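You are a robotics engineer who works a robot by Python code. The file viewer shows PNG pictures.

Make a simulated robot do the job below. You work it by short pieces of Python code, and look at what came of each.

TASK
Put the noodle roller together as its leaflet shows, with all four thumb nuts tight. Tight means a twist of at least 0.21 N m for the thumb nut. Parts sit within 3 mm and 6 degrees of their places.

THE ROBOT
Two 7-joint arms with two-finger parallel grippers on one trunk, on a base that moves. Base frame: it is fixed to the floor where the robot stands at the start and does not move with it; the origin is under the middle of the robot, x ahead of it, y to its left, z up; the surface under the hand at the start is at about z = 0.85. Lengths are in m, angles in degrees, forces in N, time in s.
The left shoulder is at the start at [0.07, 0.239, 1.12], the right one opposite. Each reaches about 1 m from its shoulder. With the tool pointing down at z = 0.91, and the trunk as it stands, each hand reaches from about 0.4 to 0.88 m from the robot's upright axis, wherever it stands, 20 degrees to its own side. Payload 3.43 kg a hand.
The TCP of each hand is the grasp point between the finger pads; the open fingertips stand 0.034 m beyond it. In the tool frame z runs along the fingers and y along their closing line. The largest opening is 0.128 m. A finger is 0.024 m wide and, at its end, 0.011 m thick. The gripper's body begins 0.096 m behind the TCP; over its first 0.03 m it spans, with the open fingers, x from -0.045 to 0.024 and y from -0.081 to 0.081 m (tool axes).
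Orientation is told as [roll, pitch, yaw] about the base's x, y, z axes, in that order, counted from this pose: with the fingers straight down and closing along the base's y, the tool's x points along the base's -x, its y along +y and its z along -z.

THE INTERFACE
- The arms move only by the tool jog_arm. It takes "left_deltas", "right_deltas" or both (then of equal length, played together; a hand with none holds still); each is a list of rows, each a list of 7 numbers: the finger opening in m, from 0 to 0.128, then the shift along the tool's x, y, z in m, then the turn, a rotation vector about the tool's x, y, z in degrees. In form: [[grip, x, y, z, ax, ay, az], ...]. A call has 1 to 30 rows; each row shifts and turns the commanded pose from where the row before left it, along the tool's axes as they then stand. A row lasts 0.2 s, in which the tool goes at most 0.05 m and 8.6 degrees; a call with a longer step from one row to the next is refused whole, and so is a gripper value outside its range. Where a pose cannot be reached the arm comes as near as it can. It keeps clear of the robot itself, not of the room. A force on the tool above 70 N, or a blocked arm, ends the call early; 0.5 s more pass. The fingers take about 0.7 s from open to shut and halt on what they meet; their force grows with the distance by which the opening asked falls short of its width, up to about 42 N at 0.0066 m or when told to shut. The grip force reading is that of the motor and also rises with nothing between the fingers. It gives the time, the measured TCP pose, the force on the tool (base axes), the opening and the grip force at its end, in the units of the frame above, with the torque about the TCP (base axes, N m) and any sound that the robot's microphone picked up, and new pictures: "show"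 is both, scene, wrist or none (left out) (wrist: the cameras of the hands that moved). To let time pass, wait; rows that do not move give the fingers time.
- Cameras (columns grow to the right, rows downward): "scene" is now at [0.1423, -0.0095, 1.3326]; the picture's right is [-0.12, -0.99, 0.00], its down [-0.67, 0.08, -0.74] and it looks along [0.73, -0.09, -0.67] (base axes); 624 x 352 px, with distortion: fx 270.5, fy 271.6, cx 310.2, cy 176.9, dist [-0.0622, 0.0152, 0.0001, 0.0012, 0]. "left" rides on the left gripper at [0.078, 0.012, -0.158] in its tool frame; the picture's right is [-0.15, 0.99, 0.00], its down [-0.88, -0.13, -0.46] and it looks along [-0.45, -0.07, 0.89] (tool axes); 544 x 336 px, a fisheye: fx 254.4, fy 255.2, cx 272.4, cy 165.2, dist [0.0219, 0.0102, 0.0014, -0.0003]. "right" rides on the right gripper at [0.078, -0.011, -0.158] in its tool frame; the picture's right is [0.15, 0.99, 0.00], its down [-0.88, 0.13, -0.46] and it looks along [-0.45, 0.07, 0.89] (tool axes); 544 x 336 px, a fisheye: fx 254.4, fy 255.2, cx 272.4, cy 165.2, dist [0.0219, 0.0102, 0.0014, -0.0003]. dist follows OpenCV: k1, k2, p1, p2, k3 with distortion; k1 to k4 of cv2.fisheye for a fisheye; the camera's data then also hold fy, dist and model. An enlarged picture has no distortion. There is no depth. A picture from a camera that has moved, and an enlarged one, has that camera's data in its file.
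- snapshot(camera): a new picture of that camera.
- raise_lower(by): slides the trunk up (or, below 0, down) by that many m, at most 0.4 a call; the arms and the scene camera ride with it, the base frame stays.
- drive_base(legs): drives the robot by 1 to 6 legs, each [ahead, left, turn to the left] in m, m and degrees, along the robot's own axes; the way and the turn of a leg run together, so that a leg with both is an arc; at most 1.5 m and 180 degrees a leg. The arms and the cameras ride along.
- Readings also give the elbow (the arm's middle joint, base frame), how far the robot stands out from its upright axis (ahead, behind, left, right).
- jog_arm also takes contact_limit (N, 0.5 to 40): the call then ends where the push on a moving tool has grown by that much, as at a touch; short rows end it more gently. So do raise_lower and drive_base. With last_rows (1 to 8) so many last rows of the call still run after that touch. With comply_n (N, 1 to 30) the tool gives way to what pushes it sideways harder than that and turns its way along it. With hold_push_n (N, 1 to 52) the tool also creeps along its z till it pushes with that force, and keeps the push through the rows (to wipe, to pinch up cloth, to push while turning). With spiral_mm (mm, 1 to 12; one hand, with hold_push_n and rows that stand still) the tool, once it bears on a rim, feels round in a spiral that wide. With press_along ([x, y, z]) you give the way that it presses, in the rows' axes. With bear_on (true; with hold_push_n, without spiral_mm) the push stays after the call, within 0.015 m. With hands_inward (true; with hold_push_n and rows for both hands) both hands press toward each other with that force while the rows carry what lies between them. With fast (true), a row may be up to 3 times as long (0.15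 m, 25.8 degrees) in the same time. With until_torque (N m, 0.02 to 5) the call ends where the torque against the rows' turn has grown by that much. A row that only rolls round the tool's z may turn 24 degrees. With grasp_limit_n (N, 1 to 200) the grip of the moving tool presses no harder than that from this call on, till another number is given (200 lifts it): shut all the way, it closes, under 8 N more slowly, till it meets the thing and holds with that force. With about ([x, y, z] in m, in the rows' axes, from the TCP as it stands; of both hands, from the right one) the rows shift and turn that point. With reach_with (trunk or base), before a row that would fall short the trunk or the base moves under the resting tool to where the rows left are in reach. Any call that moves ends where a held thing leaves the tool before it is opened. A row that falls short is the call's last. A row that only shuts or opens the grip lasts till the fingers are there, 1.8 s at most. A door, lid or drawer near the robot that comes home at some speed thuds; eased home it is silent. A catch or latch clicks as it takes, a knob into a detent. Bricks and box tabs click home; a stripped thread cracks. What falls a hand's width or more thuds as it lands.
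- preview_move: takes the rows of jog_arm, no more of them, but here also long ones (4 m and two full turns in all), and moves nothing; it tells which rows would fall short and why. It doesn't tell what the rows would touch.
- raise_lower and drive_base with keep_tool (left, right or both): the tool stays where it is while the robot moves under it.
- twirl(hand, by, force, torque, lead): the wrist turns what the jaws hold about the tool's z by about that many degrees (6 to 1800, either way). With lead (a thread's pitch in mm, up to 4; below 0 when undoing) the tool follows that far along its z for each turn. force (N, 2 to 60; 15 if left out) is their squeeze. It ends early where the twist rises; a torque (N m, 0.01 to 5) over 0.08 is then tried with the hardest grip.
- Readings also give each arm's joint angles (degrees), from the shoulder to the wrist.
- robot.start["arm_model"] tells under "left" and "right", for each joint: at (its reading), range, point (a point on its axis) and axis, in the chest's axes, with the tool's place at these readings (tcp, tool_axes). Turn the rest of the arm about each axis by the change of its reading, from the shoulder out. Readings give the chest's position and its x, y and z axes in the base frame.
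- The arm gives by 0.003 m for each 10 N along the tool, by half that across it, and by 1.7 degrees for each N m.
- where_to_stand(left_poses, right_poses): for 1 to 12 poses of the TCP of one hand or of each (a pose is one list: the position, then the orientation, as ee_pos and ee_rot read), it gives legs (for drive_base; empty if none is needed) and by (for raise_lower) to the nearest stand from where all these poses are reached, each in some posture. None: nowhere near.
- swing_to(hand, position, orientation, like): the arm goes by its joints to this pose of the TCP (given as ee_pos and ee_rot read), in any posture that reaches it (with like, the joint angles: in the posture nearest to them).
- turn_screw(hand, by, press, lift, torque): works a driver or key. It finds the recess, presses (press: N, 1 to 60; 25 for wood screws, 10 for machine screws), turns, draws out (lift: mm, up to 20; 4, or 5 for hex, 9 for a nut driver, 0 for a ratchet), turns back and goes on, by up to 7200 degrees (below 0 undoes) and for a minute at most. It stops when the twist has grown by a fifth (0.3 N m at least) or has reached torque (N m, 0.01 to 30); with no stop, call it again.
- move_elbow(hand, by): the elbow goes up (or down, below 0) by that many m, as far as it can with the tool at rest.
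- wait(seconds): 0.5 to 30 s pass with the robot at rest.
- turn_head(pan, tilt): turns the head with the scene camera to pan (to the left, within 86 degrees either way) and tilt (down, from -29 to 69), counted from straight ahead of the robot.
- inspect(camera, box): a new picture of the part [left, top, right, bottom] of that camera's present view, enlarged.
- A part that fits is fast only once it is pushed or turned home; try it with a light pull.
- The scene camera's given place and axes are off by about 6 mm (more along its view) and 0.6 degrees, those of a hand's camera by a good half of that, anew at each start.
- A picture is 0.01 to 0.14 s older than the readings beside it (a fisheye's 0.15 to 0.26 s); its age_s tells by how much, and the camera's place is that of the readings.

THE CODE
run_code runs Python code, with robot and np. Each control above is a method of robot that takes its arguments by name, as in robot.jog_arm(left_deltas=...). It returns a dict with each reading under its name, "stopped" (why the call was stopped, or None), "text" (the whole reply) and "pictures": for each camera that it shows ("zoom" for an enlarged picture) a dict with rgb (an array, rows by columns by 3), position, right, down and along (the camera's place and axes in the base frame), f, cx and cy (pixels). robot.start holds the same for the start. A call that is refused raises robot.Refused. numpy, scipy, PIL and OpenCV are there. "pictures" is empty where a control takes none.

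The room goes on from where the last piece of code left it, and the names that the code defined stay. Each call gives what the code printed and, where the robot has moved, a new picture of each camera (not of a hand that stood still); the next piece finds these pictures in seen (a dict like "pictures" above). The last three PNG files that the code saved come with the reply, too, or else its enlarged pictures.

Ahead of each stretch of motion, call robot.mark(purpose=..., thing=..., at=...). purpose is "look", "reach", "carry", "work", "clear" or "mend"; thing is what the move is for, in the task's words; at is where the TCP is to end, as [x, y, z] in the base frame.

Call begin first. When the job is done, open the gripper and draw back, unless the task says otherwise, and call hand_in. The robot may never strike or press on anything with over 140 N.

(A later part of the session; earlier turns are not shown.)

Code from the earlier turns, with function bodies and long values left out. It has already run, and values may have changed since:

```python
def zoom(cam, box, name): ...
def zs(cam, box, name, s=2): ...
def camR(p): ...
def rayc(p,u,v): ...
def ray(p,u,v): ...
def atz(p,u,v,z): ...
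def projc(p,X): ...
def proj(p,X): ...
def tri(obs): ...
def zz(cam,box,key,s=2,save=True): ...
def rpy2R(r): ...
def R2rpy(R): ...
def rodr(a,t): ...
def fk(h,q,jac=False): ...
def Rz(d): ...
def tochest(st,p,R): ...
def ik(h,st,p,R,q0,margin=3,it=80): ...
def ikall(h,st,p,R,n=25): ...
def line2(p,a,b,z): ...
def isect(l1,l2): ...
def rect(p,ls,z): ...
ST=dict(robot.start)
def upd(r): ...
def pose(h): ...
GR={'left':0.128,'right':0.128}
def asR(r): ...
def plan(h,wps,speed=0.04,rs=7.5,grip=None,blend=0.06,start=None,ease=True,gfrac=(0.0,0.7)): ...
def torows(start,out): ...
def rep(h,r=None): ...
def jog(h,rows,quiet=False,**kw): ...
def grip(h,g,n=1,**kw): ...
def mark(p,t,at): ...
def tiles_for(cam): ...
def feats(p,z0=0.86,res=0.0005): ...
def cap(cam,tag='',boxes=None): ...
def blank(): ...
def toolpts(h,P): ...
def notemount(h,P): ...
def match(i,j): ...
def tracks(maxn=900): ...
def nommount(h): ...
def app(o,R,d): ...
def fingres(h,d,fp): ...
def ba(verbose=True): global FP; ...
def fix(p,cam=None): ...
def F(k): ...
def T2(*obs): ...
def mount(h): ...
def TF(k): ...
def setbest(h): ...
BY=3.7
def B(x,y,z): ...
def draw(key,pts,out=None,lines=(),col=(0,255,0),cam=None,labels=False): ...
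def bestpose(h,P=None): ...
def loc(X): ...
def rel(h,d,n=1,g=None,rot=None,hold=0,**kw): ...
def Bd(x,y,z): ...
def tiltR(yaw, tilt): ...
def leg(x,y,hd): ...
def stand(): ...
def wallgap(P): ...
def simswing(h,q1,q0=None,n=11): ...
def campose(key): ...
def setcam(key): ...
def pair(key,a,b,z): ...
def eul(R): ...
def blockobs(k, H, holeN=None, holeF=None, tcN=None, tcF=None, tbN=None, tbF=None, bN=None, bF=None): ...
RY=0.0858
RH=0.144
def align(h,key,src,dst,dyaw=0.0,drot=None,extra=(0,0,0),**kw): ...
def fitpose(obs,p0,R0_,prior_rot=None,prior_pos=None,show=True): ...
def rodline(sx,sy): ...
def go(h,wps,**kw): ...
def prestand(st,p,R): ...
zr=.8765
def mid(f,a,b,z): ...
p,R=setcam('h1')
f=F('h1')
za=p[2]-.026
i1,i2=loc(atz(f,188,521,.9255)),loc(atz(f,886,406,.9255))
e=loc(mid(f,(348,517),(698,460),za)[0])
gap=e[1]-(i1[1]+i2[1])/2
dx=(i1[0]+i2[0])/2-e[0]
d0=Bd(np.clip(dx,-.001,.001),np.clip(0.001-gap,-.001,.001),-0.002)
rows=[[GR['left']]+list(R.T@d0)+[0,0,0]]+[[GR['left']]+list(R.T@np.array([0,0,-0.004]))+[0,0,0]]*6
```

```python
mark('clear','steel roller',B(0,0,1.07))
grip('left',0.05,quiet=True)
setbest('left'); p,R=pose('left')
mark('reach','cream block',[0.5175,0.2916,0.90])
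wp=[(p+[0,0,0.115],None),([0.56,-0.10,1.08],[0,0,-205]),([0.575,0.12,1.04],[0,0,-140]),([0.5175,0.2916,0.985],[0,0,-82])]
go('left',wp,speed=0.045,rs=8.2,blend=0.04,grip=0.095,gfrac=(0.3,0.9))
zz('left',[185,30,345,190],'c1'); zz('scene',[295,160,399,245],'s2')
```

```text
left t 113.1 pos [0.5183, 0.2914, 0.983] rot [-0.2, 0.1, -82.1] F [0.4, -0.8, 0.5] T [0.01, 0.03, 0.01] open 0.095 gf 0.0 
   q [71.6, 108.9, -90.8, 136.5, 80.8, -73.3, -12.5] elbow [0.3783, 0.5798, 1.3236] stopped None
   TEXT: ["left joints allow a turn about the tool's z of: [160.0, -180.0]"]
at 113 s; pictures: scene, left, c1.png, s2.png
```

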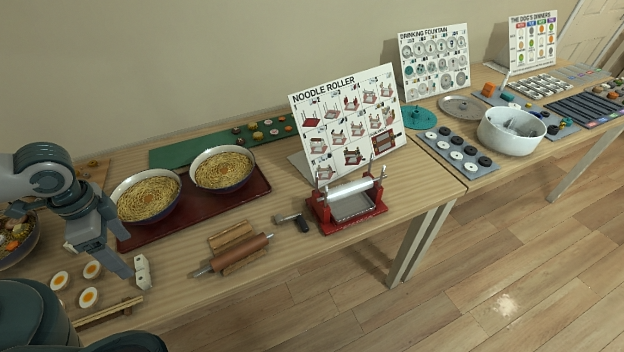

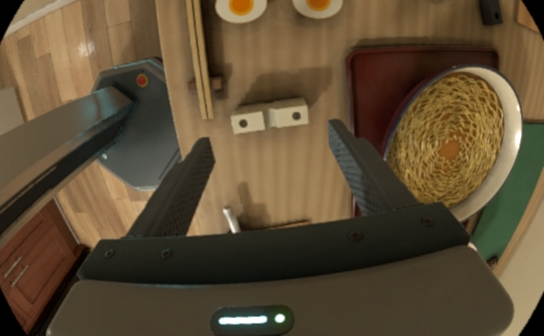

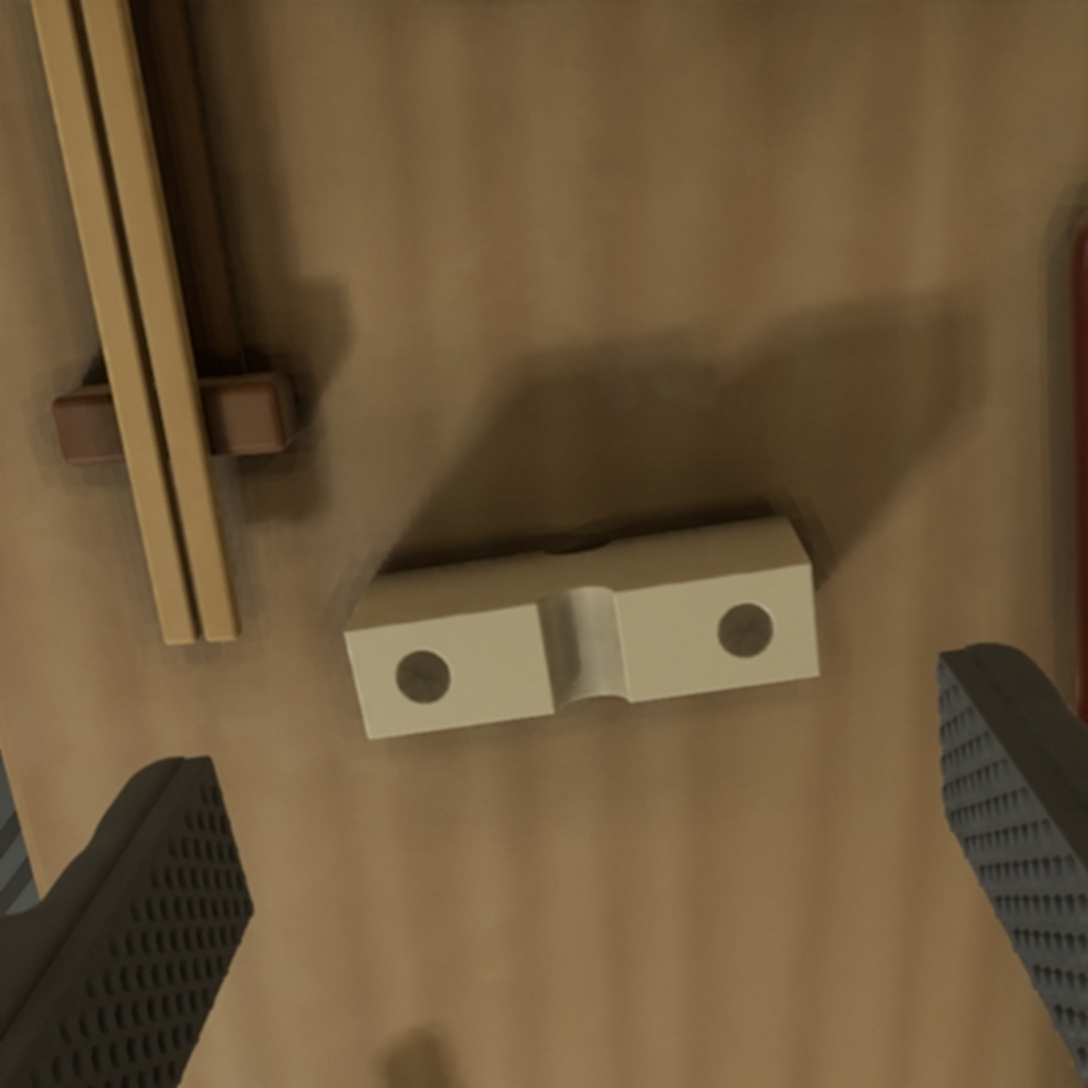

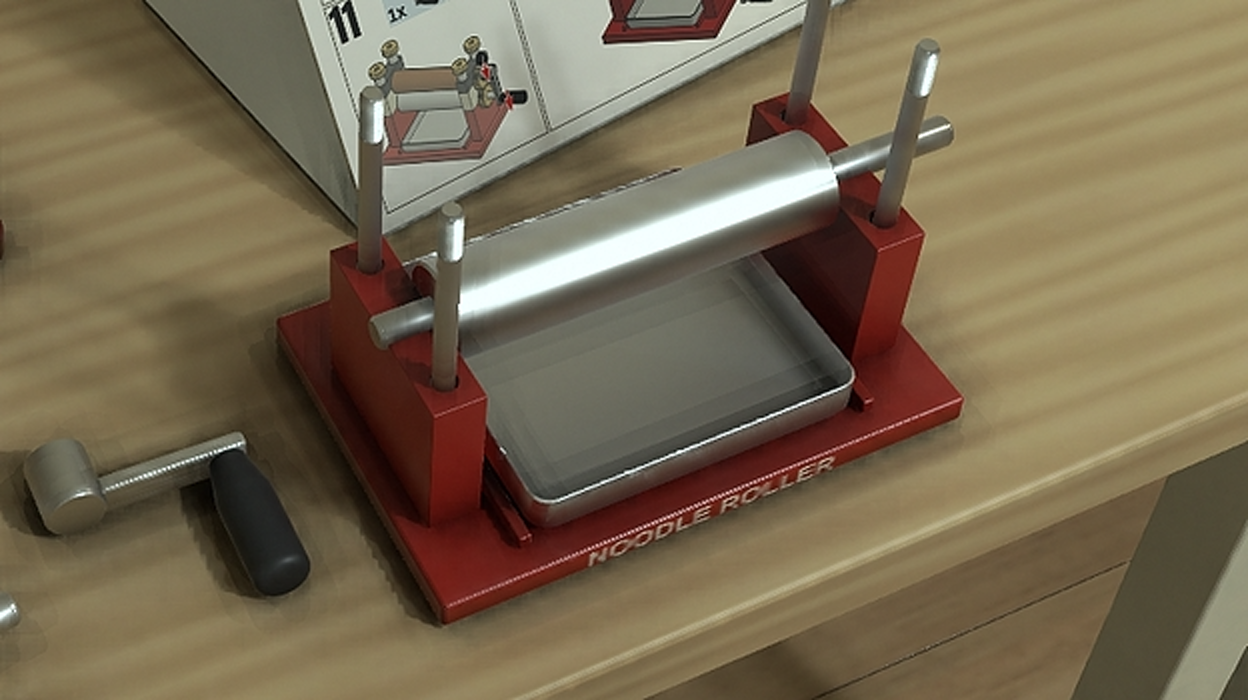

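```python
notemount('left',seen['left'])
c,ang,L=pair('c1',(745,630),(423,676),0.8876); print(c,ang,L)
u=np.array([np.cos(np.radians(ang)),np.sin(np.radians(ang)),0]); v=np.cross([0,0,1],u)
for n,uv,z in [('chop tip',(239,637),.872),('chop tip',(239,637),.88),('rest',(290,445),.866),('rest',(297,430),.852),('tray',(1080,700),.862)]:
    q=atz(F('c1'),*uv,z)-c; print(n,round(q@u,4),round(q@v,4))
```

```text
[0.5184 0.29   0.8876] 7.8595918512824525 0.05609697128988429
chop tip -0.0622 0.0074
chop tip -0.06 0.0094
rest -0.0464 0.0381
rest -0.0475 0.0385
tray 0.0919 -0.0309
at 113 s; pictures: none, as the robot has not moved
```

```python
setcam('c1')
g=c+0.0005*u
go('left',[([g[0],g[1],0.94],[0,0,ang-90]),([g[0],g[1],0.902],None)],speed=0.025,grip=0.088,blend=0.02,gfrac=(0,.5))
grip('left',0.06)
assert 0.077<ST['left_opening']<0.082
setbest('left'); p,R=pose('left')
tg=B(0,-RY,1.009+0.05+0.05)
mark('carry','cream block',B(0,-RY,0.9755))
go('left',[(p+[0.003,0,0.07],None),([0.56,0.10,1.04],None),([0.55,-0.10,1.11],[0,0,-85]),(tg,[0,0,BY-90])],speed=0.045,blend=0.04)
zz('left',[195,40,345,190],'h1')
```

```text
left t 114.5 pos [0.5194, 0.2902, 0.9004] rot [0.0, 0.2, -82.1] F [0.2, 0.0, 0.3] T [0.02, 0.02, 0.01] open 0.088 gf 0.1 
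   q [68.8, 103.4, -103.6, 132.2, 69.0, -61.9, -7.8] elbow [0.41, 0.5631, 1.3064] stopped None
   TEXT: ["left joints allow a turn about the tool's z of: [160.0, -180.0]"]
left t 115.1 pos [0.5193, 0.2903, 0.9005] rot [0.0, 0.2, -82.1] F [0.2, -0.9, 0.0] T [0.0, -0.01, 0.0] open 0.0791 gf 41.9 
   q [68.8, 103.4, -103.5, 132.3, 69.0, -61.9, -7.8] elbow [0.41, 0.5631, 1.3064] stopped None
   TEXT: ["left joints allow a turn about the tool's z of: [160.0, -180.0]"]
left t 120.4 pos [0.5403, -0.365, 1.1133] rot [-0.1, -0.2, -86.5] F [-0.1, -0.2, -1.0] T [-0.01, 0.0, 0.0] open 0.0791 gf 41.9 
   q [91.5, 13.5, -82.0, 70.2, 88.5, -97.9, 10.9] elbow [0.5496, -0.0261, 1.3048] stopped None
   TEXT: ["left joints allow a turn about the tool's z of: [180.0, -160.0]"]
at 120 s; pictures: scene, left, h1.png
```

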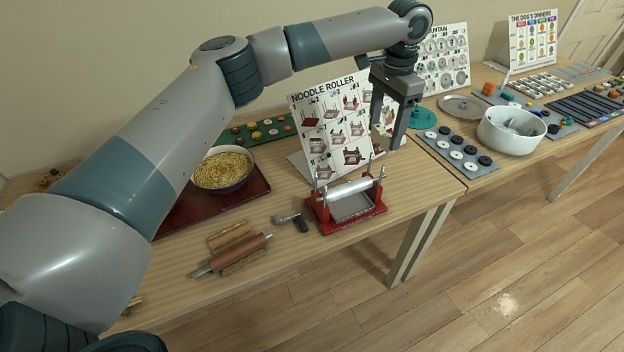

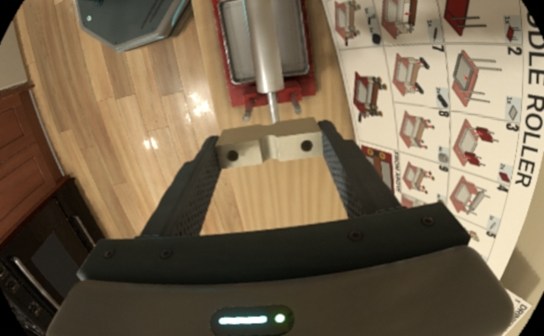

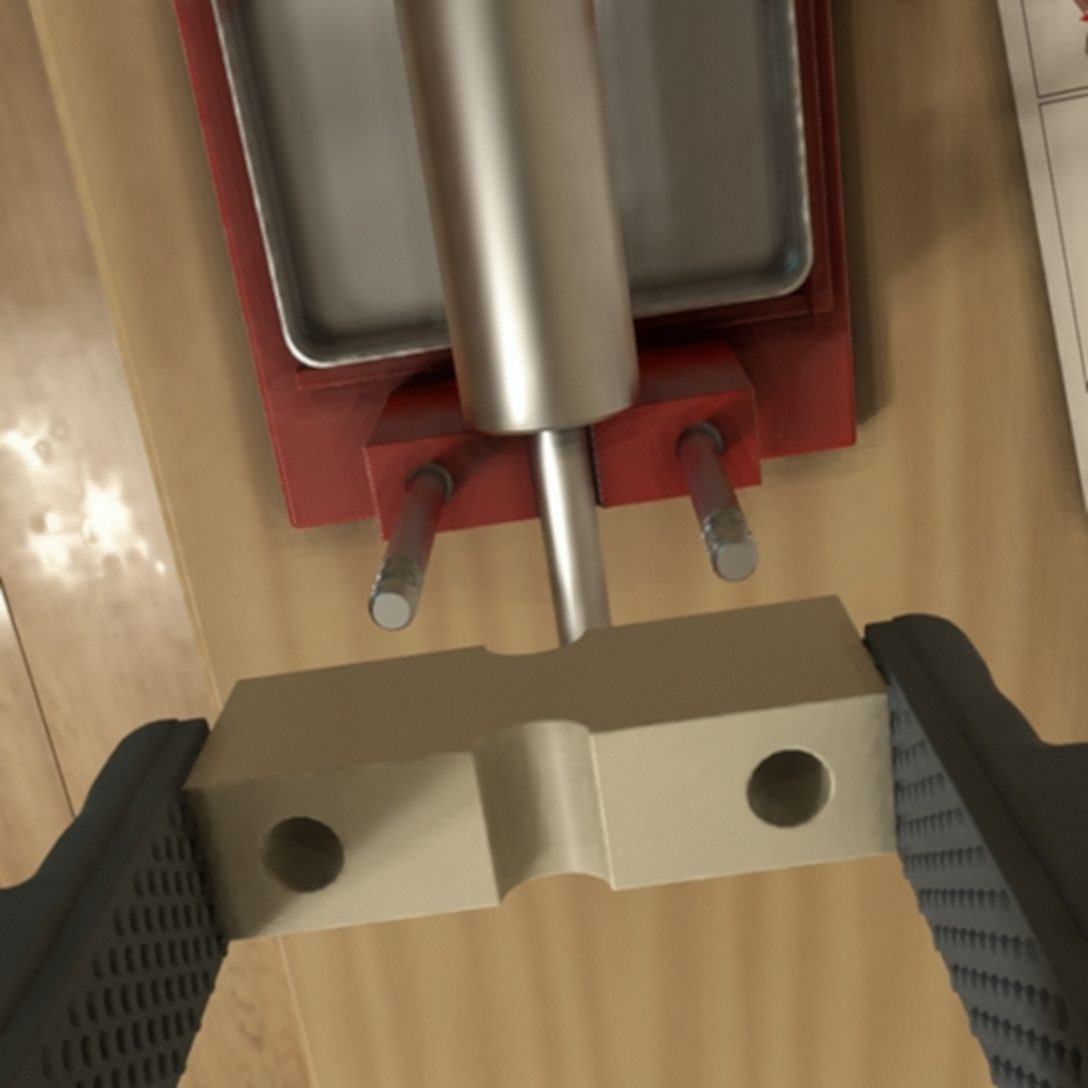

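```python
def fitblock(key,H,sy,pts,rN,rF,extra=()):
    p,R=setcam(key)
    pb,Rb=fitpose(blockobs(key,H,*pts),p-[0,0,.012],Rz(BY),prior_rot=[.4,.4,10])
    ob=[(key,(-.028,sy*RY,RH),rN),(key,(.028,sy*RY,RH),rF)]+[(key,m,uv) for m,uv in extra]
    pa,Ra=fitpose(ob,B(0,0,.865),Rz(BY),prior_rot=[.1,.1,3],prior_pos=[1,1,.001])
    src=pb+Rb@[0,0,-H]; dst=pa+Ra@[0,sy*RY,RH]
    print('block',eul(Rb),'in tool',R.T@(pb-p),'base',loc(pa),eul(Ra),'\n src',loc(src),'dst',loc(dst),'tool',loc(p))
    return src,dst,eul(Ra)[2]-eul(Rb)[2]
src,dst,dy=fitblock('h1',.0355,-1,[(303,854),(791,788),(186,791),(886,692),(228,941),(898,850),(238,681),(836,596)],(391,609),(736,561),
   extra=[((-.069,-.104,0),(292,528)),((.069,-.104,0),(855,444))])
align('left','h1',src,dst,dyaw=dy,extra=Bd(-0.0002,-0.0006,.004))
r=rel('left',[0,0,-0.091],n=19,contact_limit=7)
print(loc(bestpose('left')[0]))
```

```text
res [ 2.4 -0.4 -2.1 -1.  -0.7  1.2  1.9  1.3 -1.9 -2.1 -1.  -1.6 -0.8  2.5  2.2  0.5]
  res [ 0.3  0.3 -0.3 -1.2  0.4  0.1 -0.4  1.1]
block [0.49 0.11 3.66] in tool [0.0003 0.0002 0.0152] base [0.0012 0.0002 0.8655] [ 0.05 -0.01  3.54] 
 src [-0.0018 -0.087   1.0616] dst [ 0.0009 -0.0858  1.0095] tool [-0.0019 -0.0876  1.1123]
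left t 121.6 pos [0.5426, -0.3645, 1.0653] rot [-0.1, -0.2, -86.5] F [-0.2, -0.3, -0.1] T [0.0, 0.01, 0.01] open 0.0791 gf 42.3 
   q [88.1, 14.2, -83.9, 70.9, 86.4, -94.2, 10.8] elbow [0.5512, -0.0227, 1.2747] stopped None
   TEXT: ["left joints allow a turn about the tool's z of: [180.0, -160.0]"]
left t 126.4 pos [0.5428, -0.3655, 0.9759] rot [0.1, -0.1, -86.6] F [-2.6, -0.1, 0.9] T [0.04, 0.03, -0.02] open 0.0791 gf 42.1 
   q [81.2, 13.7, -85.7, 69.4, 81.0, -88.8, 9.8] elbow [0.5473, -0.0219, 1.2264] stopped stopped in row 19 (left hand): the force on the tool changed by as much as was asked; the commanded pose now lies on the row's line, as far along as the tool got
   TEXT: ["left joints allow a turn about the tool's z of: [180.0, -160.0]", "stopped in row 19 (left hand): the force on the tool changed by as much as was asked; the commanded pose now lies on the row's line, as far along as the tool got"]
[ 0.0005 -0.0863  0.9762]
at 126 s; pictures: scene, left
```

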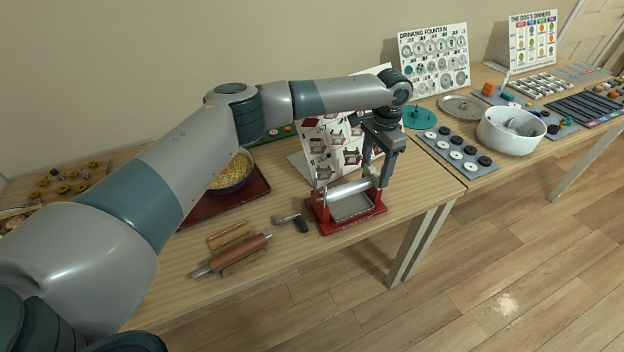

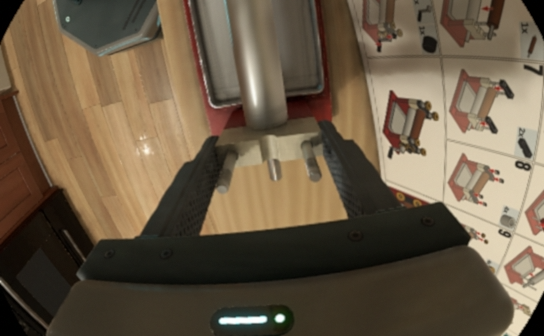

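```python
def zs2(cam,box,key): return zz(cam,box,key,s=1.5) 
mark('clear','cream block',B(0,-RY,1.07))
grip('left',0.094,quiet=True)
setbest('left'); p,R=pose('left')
mark('reach','cream block',[0.689,0.4685,0.902])
go('left',[(p+[0,0,0.11],None),([0.56,-0.12,1.09],[0,0,-92]),([0.64,0.3,1.03],[0,0,-112]),([0.689,0.4685,0.985],[0,0,-119.5])],speed=0.047,blend=0.04)
zz('left',[185,30,345,190],'c1')
```

```text
left t 133.6 pos [0.6885, 0.4702, 0.9835] rot [-0.1, -0.2, -119.5] F [-0.4, -0.1, 0.7] T [0.01, 0.0, 0.02] open 0.0936 gf 0.0 
   q [75.4, 108.0, -92.6, 93.1, 93.9, -73.3, -94.3] elbow [0.3812, 0.5804, 1.3129] stopped None
   TEXT: ["left joints allow a turn about the tool's z of: [70.0, -260.0]"]
at 134 s; pictures: scene, left, c1.png
```

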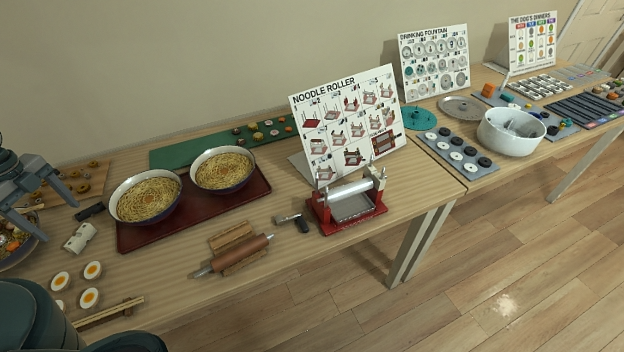

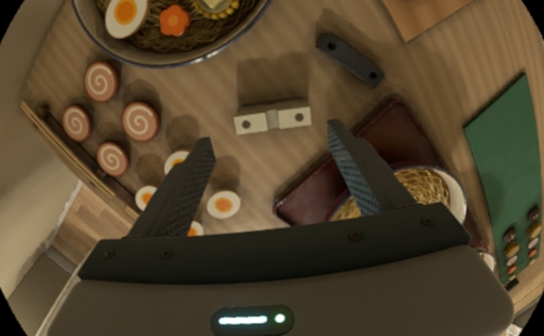

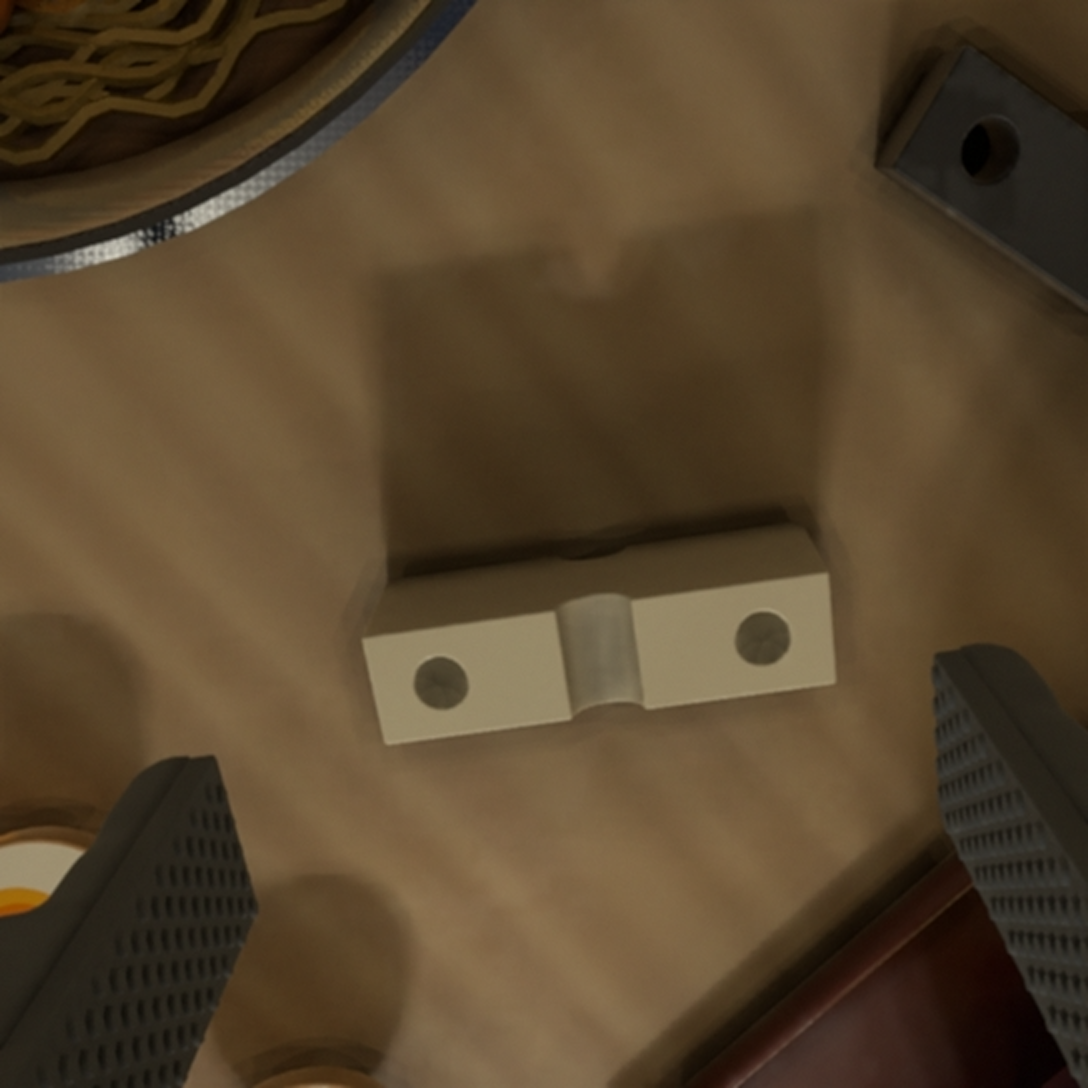

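```python
notemount('left',seen['left'])
def pickblock(key,hF,hN,ztop,ztcp,op=0.092):
    c,ang,L=pair(key,hF,hN,ztop); print(c,ang,L); p,R=setcam(key)
    go('left',[([c[0],c[1],ztcp+0.04],[0,0,ang-90]),([c[0],c[1],ztcp],None)],speed=0.028,grip=op,blend=0.02,gfrac=(0,.5),quiet=True)
    grip('left',0.06); assert 0.077<ST['left_opening']<0.082
    return setbest('left')
p,R=pickblock('c1',(763,638),(441,683),0.8876,0.902)
tg=B(0,RY,1.105)
mark('carry','cream block',B(0,RY,0.976))
go('left',[(p+[0,0,0.09],None),([0.62,0.2,1.05],[0,0,-104]),([0.55,-0.08,1.105],[0,0,-88]),(tg,[0,0,BY-90])],speed=0.045,blend=0.04)
zz('left',[195,40,345,190],'h1')
```

```text
[0.6881 0.4668 0.8876] -29.56972093573771 0.055795917644513776
left t 135.7 pos [0.6919, 0.468, 0.9018] rot [-0.1, 0.2, -119.5] F [-0.2, -0.3, -0.1] T [-0.03, -0.01, 0.0] open 0.079 gf 42.2 
   q [74.3, 103.2, -104.1, 89.4, 94.1, -60.8, -94.0] elbow [0.4106, 0.5647, 1.3043] stopped None
   TEXT: ["left joints allow a turn about the tool's z of: [70.0, -260.0]"]
left t 140.7 pos [0.5279, -0.1915, 1.1072] rot [0.0, -0.3, -86.7] F [0.3, -0.5, -0.1] T [-0.02, 0.01, 0.01] open 0.079 gf 42.5 
   q [88.6, 36.5, -78.6, 105.7, 91.4, -100.1, 23.4] elbow [0.6095, 0.1347, 1.2867] stopped None
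   TEXT: ["left joints allow a turn about the tool's z of: [190.0, -150.0]"]
at 141 s; pictures: scene, left, h1.png
```

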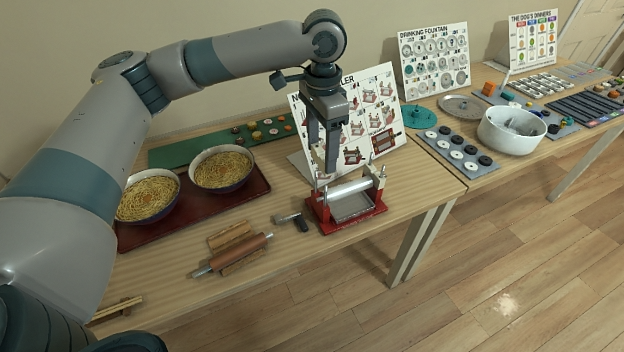

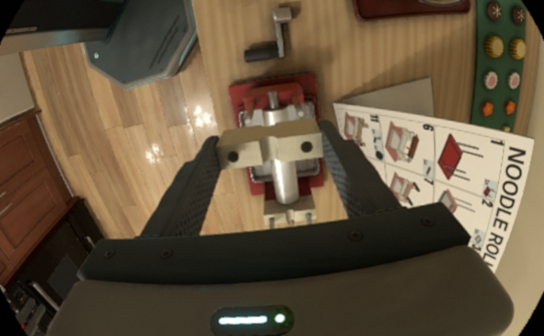

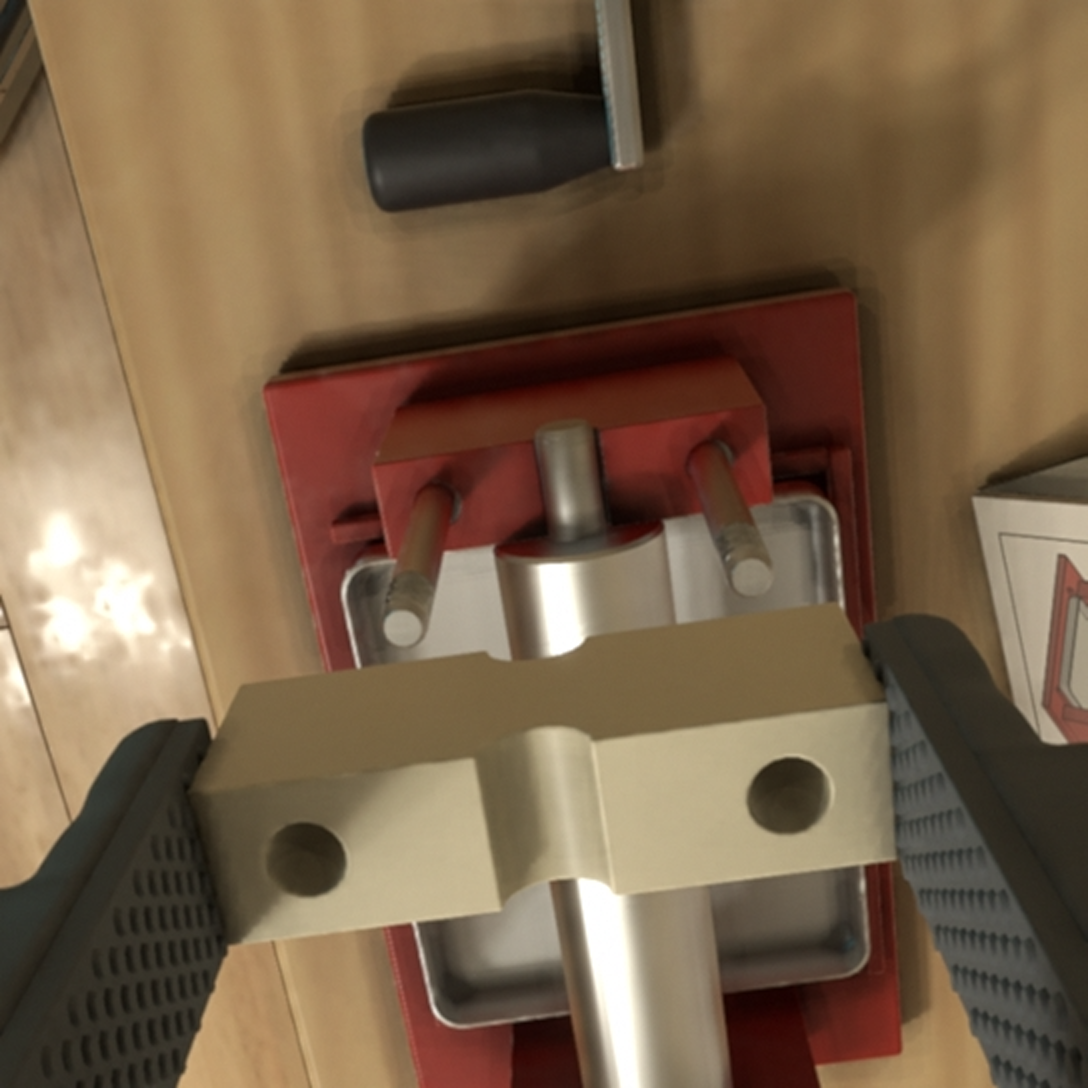

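```python
src,dst,dy=fitblock('h1',.0355,1,[(307,860),(790,795),(192,795),(884,701),(231,945),(895,860),(243,686),(836,603)],(403,628),(752,576),
   extra=[((-.069,.104,0),(264,386)),((.069,.104,0),(856,291)),((.069,-.104,0),(901,1053))])
align('left','h1',src,dst,dyaw=dy,extra=Bd(-0.0004,-0.0004,.004))
r=rel('left',[0,0,-0.091],n=19,contact_limit=7)
print(loc(bestpose('left')[0]))
```

```text
res [ 2.  -1.5 -2.1 -0.1 -1.6  2.4  2.3  2.  -0.9 -2.7 -0.3 -4.  -1.3  2.2  1.9  2. ]
  res [ 0.5 -1.  -0.1 -0.2 -0.4 -0.6 -1.3  1.6  1.4  0.9]
block [ 0.53 -0.19  3.37] in tool [-0.0012  0.      0.0167] base [0.0018 0.0015 0.8651] [ 0.12 -0.02  3.65] 
 src [-0.003   0.0862  1.0557] dst [0.0019 0.087  1.0092] tool [-0.0031  0.0872  1.1079]
left t 141.9 pos [0.5311, -0.19, 1.0645] rot [0.1, -0.3, -86.1] F [-0.3, -1.0, -0.8] T [-0.02, -0.02, 0.0] open 0.079 gf 42.2 
   q [84.5, 37.2, -80.6, 106.2, 87.2, -96.8, 23.1] elbow [0.607, 0.1432, 1.2632] stopped None
   TEXT: ["left joints allow a turn about the tool's z of: [190.0, -150.0]"]
left t 146.7 pos [0.5313, -0.1924, 0.9781] rot [0.0, -0.2, -86.1] F [-0.1, 0.4, 0.8] T [0.01, 0.04, -0.01] open 0.079 gf 41.1 
   q [77.0, 36.7, -83.5, 104.3, 79.4, -91.1, 21.6] elbow [0.6031, 0.1411, 1.2156] stopped stopped in row 19 (left hand): the force on the tool changed by as much as was asked; the commanded pose now lies on the row's line, as far along as the tool got
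   TEXT: ["left joints allow a turn about the tool's z of: [190.0, -150.0]", "stopped in row 19 (left hand): the force on the tool changed by as much as was asked; the commanded pose now lies on the row's line, as far along as the tool got"]
[0.0012 0.0864 0.9782]
at 147 s; pictures: scene, left
```

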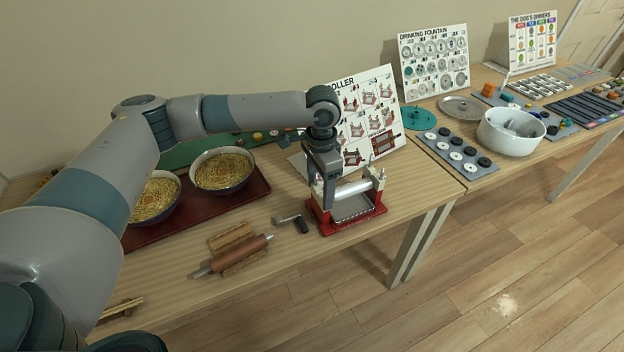

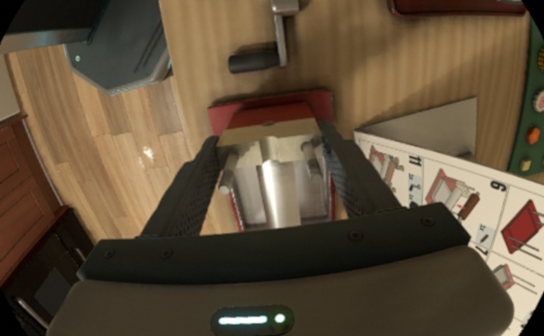

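```python
mark('clear','cream block',B(0,RY,1.06))
grip('left',0.094,quiet=True)
setbest('left'); p,R=pose('left')
mark('reach','brown roller',[0.4865,0.051,0.903])
go('left',[(p+[0,0,0.10],None),([0.505,-0.04,1.04],[0,0,-81]),([0.4865,0.051,0.985],[0,0,-77.8])],speed=0.04,blend=0.035,grip=0.052,gfrac=(0.45,0.95))
zz('left',[185,10,365,190],'ro2'); zz('scene',[295,160,399,245],'s2')
```

```text
left t 150.0 pos [0.4878, 0.0516, 0.9837] rot [0.3, -0.4, -77.9] F [0.1, -0.3, 0.7] T [0.01, 0.0, 0.0] open 0.0517 gf 0.1 
   q [69.8, 69.7, -81.5, 138.8, 77.0, -88.1, 31.6] elbow [0.5671, 0.3852, 1.2373] stopped None
   TEXT: ["left joints allow a turn about the tool's z of: [200.0, -140.0]"]
at 150 s; pictures: scene, left, ro2.png, s2.png
```

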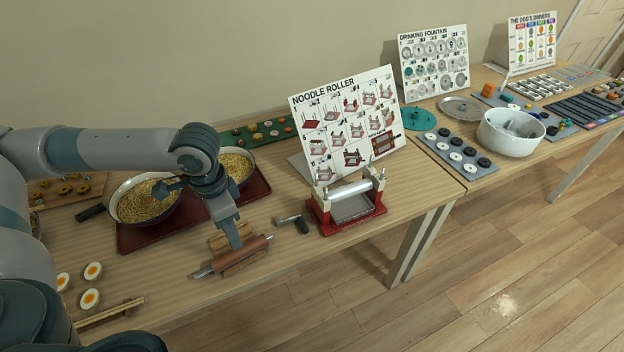

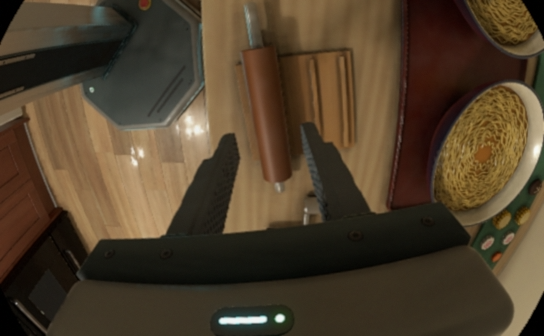

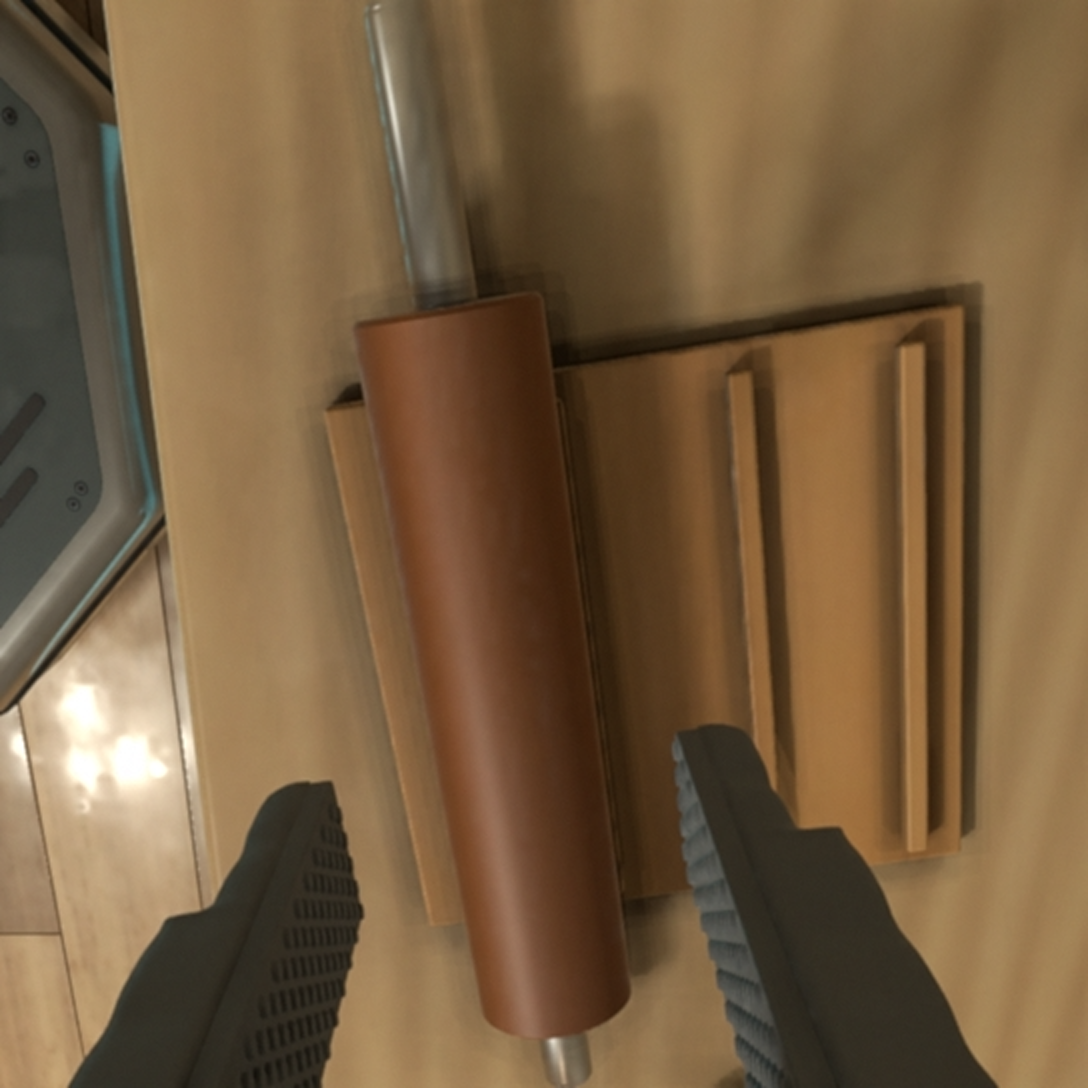

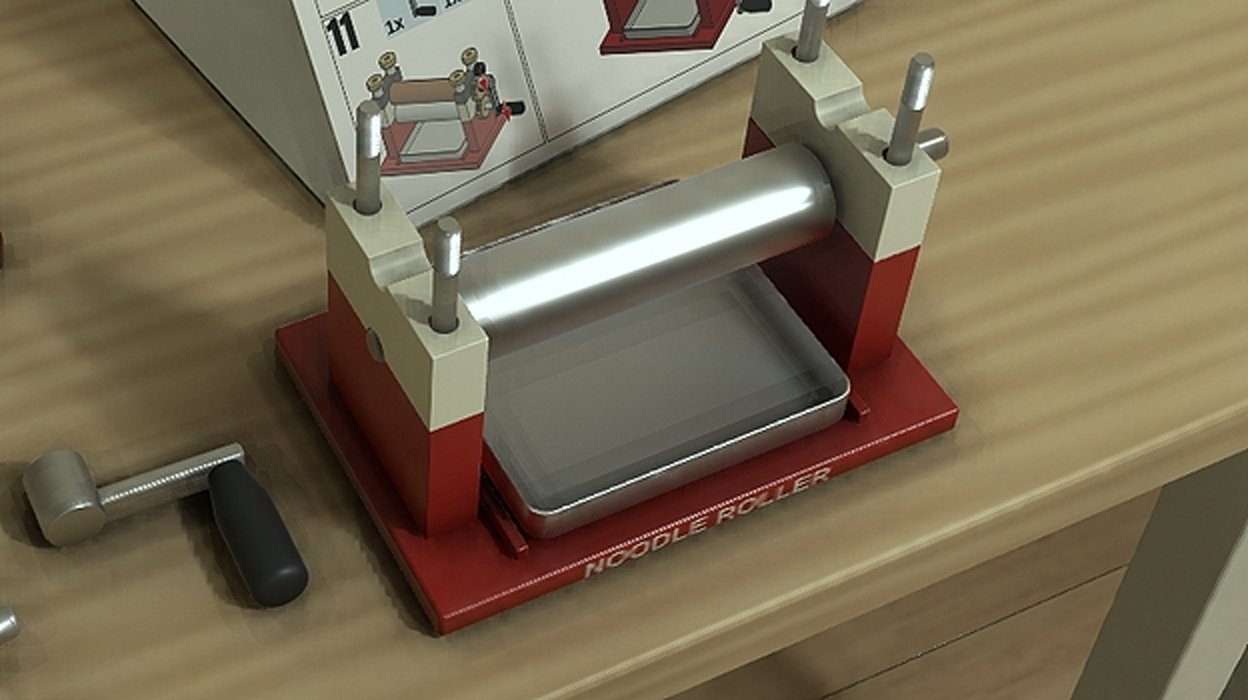

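```python
f=F('ro2')
m1,d1=mid(f,(355,325),(542,292),zr); m2,d2=mid(f,(483,1015),(631,997),zr); d=m1-m2; ang=np.degrees(np.arctan2(d[1],d[0])); print(m1,d1,m2,d2,np.linalg.norm(d),ang)
c=m1-0.073*d/np.linalg.norm(d)
setcam('ro2')
go('left',[([c[0],c[1],0.945],[0,0,ang-180]),([c[0],c[1],0.903],None)],speed=0.03,blend=0.02,quiet=True)
grip('left',0.02); assert 0.033<ST['left_opening']<0.038
setbest('left'); p,R=pose('left')
mark('carry','brown roller',B(0,-0.002,0.989))
wp=[(p+[0.004,0,0.075],None),([0.53,-0.03,1.07],[0,0,-142]),([0.54,-0.16,1.085],[0,0,-207]),(B(0,-0.002,1.08),[0,0,BY-270]),(B(0,-0.002,1.017),None)]
go('left',wp,speed=0.04,rs=8.2,blend=0.03)
zz('left',[190,0,330,130],'h1')
```

```text
[0.4689 0.1244 0.8765] 0.034780558250979 [ 0.5001 -0.0216  0.8765] 0.03518850149264964 0.14926820155123977 102.06224574641229
left t 152.1 pos [0.4865, 0.0534, 0.9015] rot [-0.2, 0.0, -77.9] F [0.1, -0.1, -0.1] T [-0.04, -0.03, 0.0] open 0.0351 gf 41.7 
   q [63.1, 67.7, -88.2, 134.1, 66.5, -80.6, 31.0] elbow [0.5669, 0.3767, 1.2042] stopped None
   TEXT: ["left joints allow a turn about the tool's z of: [210.0, -140.0]"]
left t 158.3 pos [0.5368, -0.2815, 1.0167] rot [-0.3, -0.1, 93.8] F [0.5, -0.5, -3.1] T [0.05, -0.01, 0.0] open 0.0351 gf 41.8 
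   q [82.7, 25.4, -84.1, 89.4, 83.0, -92.6, -161.9] elbow [0.5844, 0.0534, 1.2441] stopped None
   TEXT: ["left joints allow a turn about the tool's z of: [10.0, -340.0]"]
at 158 s; pictures: scene, left, h1.png
```

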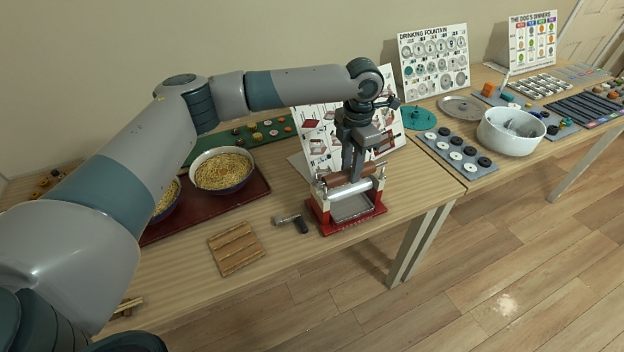

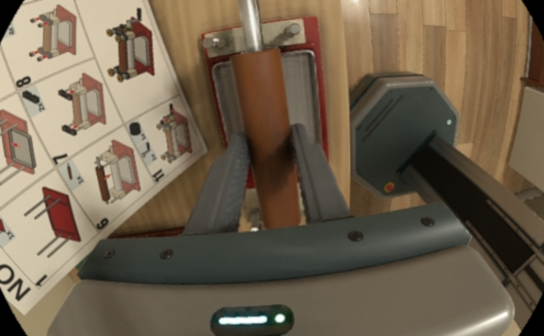

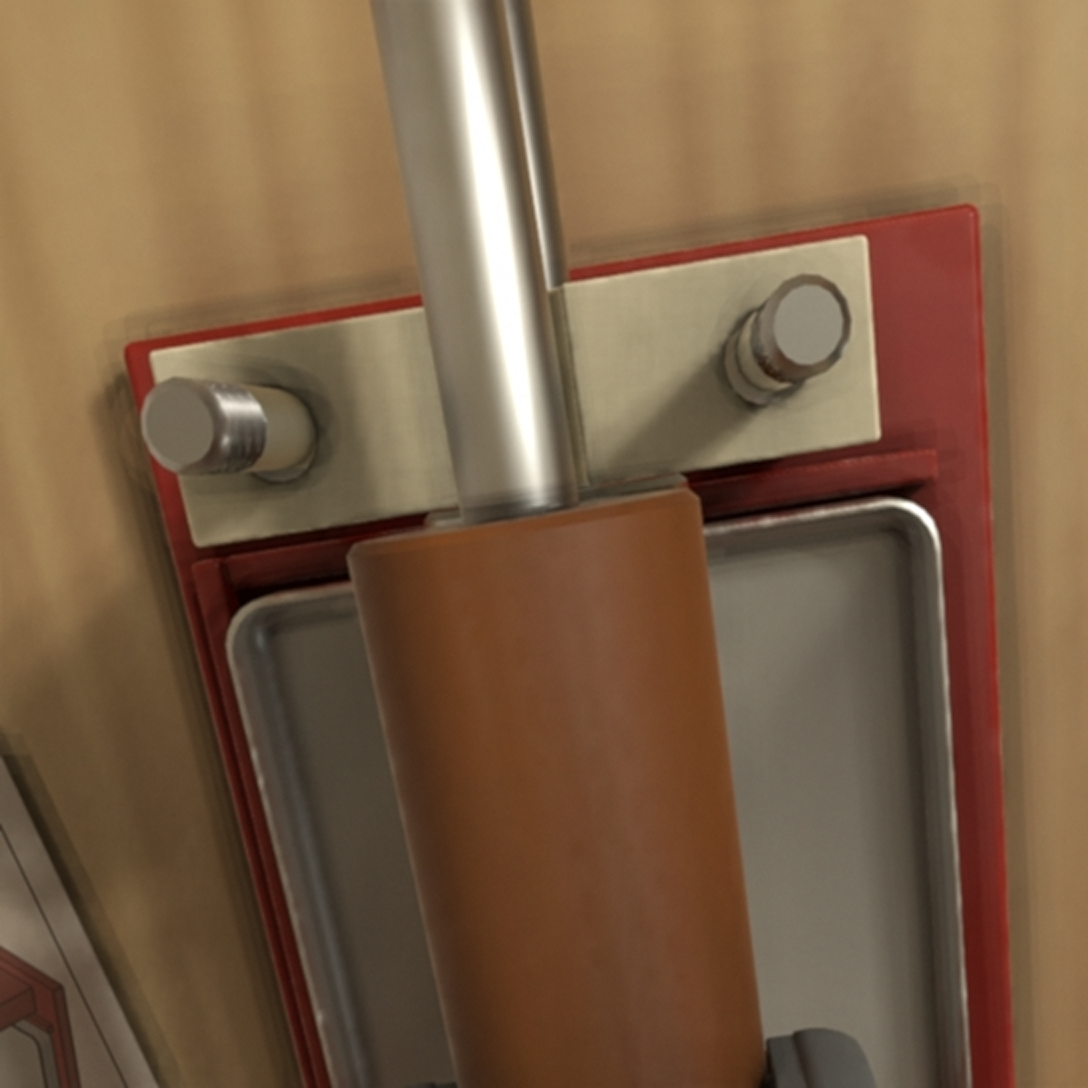

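```python
p,R=setcam('h1'); f=F('h1'); za=p[2]-.027
i1,i2=loc(atz(f,196,546,.961)),loc(atz(f,881,439,.961)); e=loc(mid(f,(348,546),(699,486),za)[0]); sh=loc(mid(f,(371,0),(502,0),za)[0]); print(i1,i2,e,sh,loc(p))
gap=e[1]-(i1[1]+i2[1])/2; dx=(i1[0]+i2[0])/2-e[0]; print(gap,dx)
d0=Bd(dx,0.0011-gap,-0.003)
rows=[[GR['left']]+list(R.T@d0)+[0,0,0]]+[[GR['left']]+list(R.T@np.array([0,0,-0.0045]))+[0,0,0]]*6
r=jog('left',[[float(x) for x in w] for w in rows],contact_limit=7)
print(loc(bestpose('left')[0]))
zz('scene',[300,160,394,215],'s2')
```

```text
[ 0.0397 -0.0766  0.961 ] [-0.0408 -0.0763  0.961 ] [-0.0008 -0.0751  0.9907] [-0.0006 -0.1171  0.9907] [-0.0009 -0.0032  1.0177]
0.0013698888673053106 0.000294806863391392
left t 160.5 pos [0.5368, -0.2815, 0.9909] rot [-0.2, 0.2, 93.7] F [1.5, -0.2, -1.5] T [-0.03, 0.0, -0.03] open 0.0351 gf 42.4 
   q [80.5, 25.3, -84.9, 89.1, 80.9, -90.7, -162.2] elbow [0.5844, 0.0561, 1.2305] stopped stopped in row 7 (left hand): the force on the tool changed by as much as was asked; the commanded pose now lies on the row's line, as far along as the tool got
   TEXT: ["left joints allow a turn about the tool's z of: [10.0, -340.0]", "stopped in row 7 (left hand): the force on the tool changed by as much as was asked; the commanded pose now lies on the row's line, as far along as the tool got"]
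[-0.0001 -0.0032  0.9902]
at 161 s; pictures: scene, left, s2.png
```

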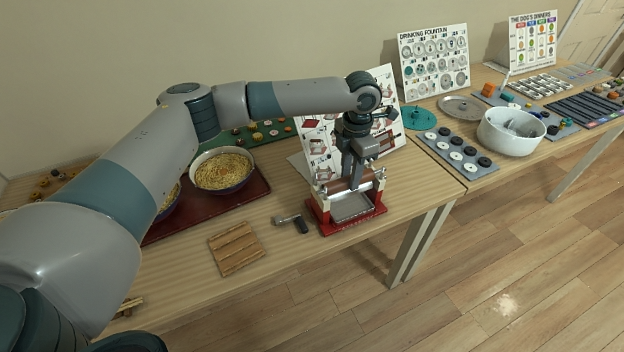

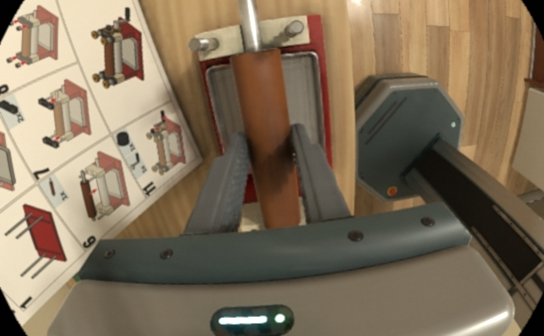

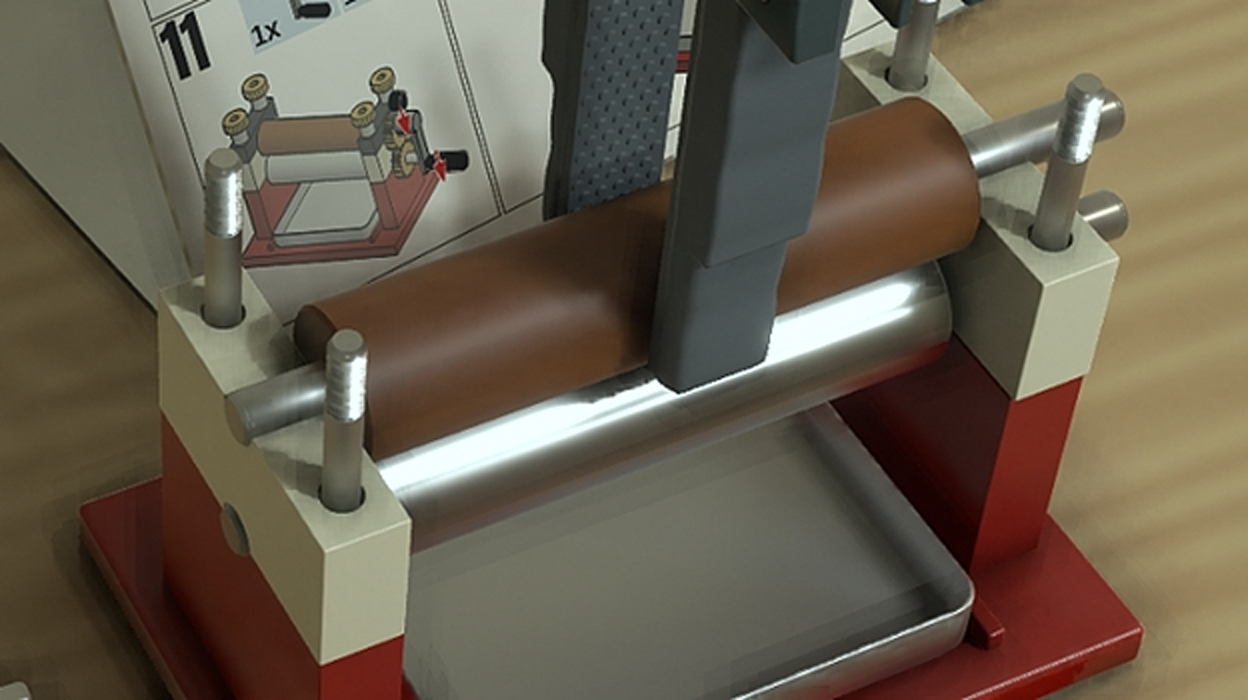

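```python
mark('clear','brown roller',B(0,0,1.07))
grip('left',0.05,quiet=True)
setbest('left'); p,R=pose('left')
mark('reach','black cap',[0.796,0.4655,0.89])
go('left',[(p+[0,0,0.085],None),([0.58,-0.10,1.08],[0,0,-240]),([0.72,0.28,1.03],[0,0,-185]),([0.796,0.4655,0.975],[0,0,-158.2])],speed=0.047,rs=8.2,blend=0.04,grip=0.092,gfrac=(0.3,0.9))
zz('left',[185,30,385,210],'c1')
```

```text
left t 166.7 pos [0.7974, 0.4619, 0.973] rot [0.0, -0.2, -158.4] F [-0.2, 0.2, -0.5] T [0.02, -0.04, 0.0] open 0.0913 gf 0.1 
   q [64.8, 92.8, -81.0, 67.8, 97.5, -75.6, -143.5] elbow [0.473, 0.5182, 1.2893] stopped None
   TEXT: ["left joints allow a turn about the tool's z of: [20.0, -310.0]"]
at 167 s; pictures: scene, left, c1.png
```

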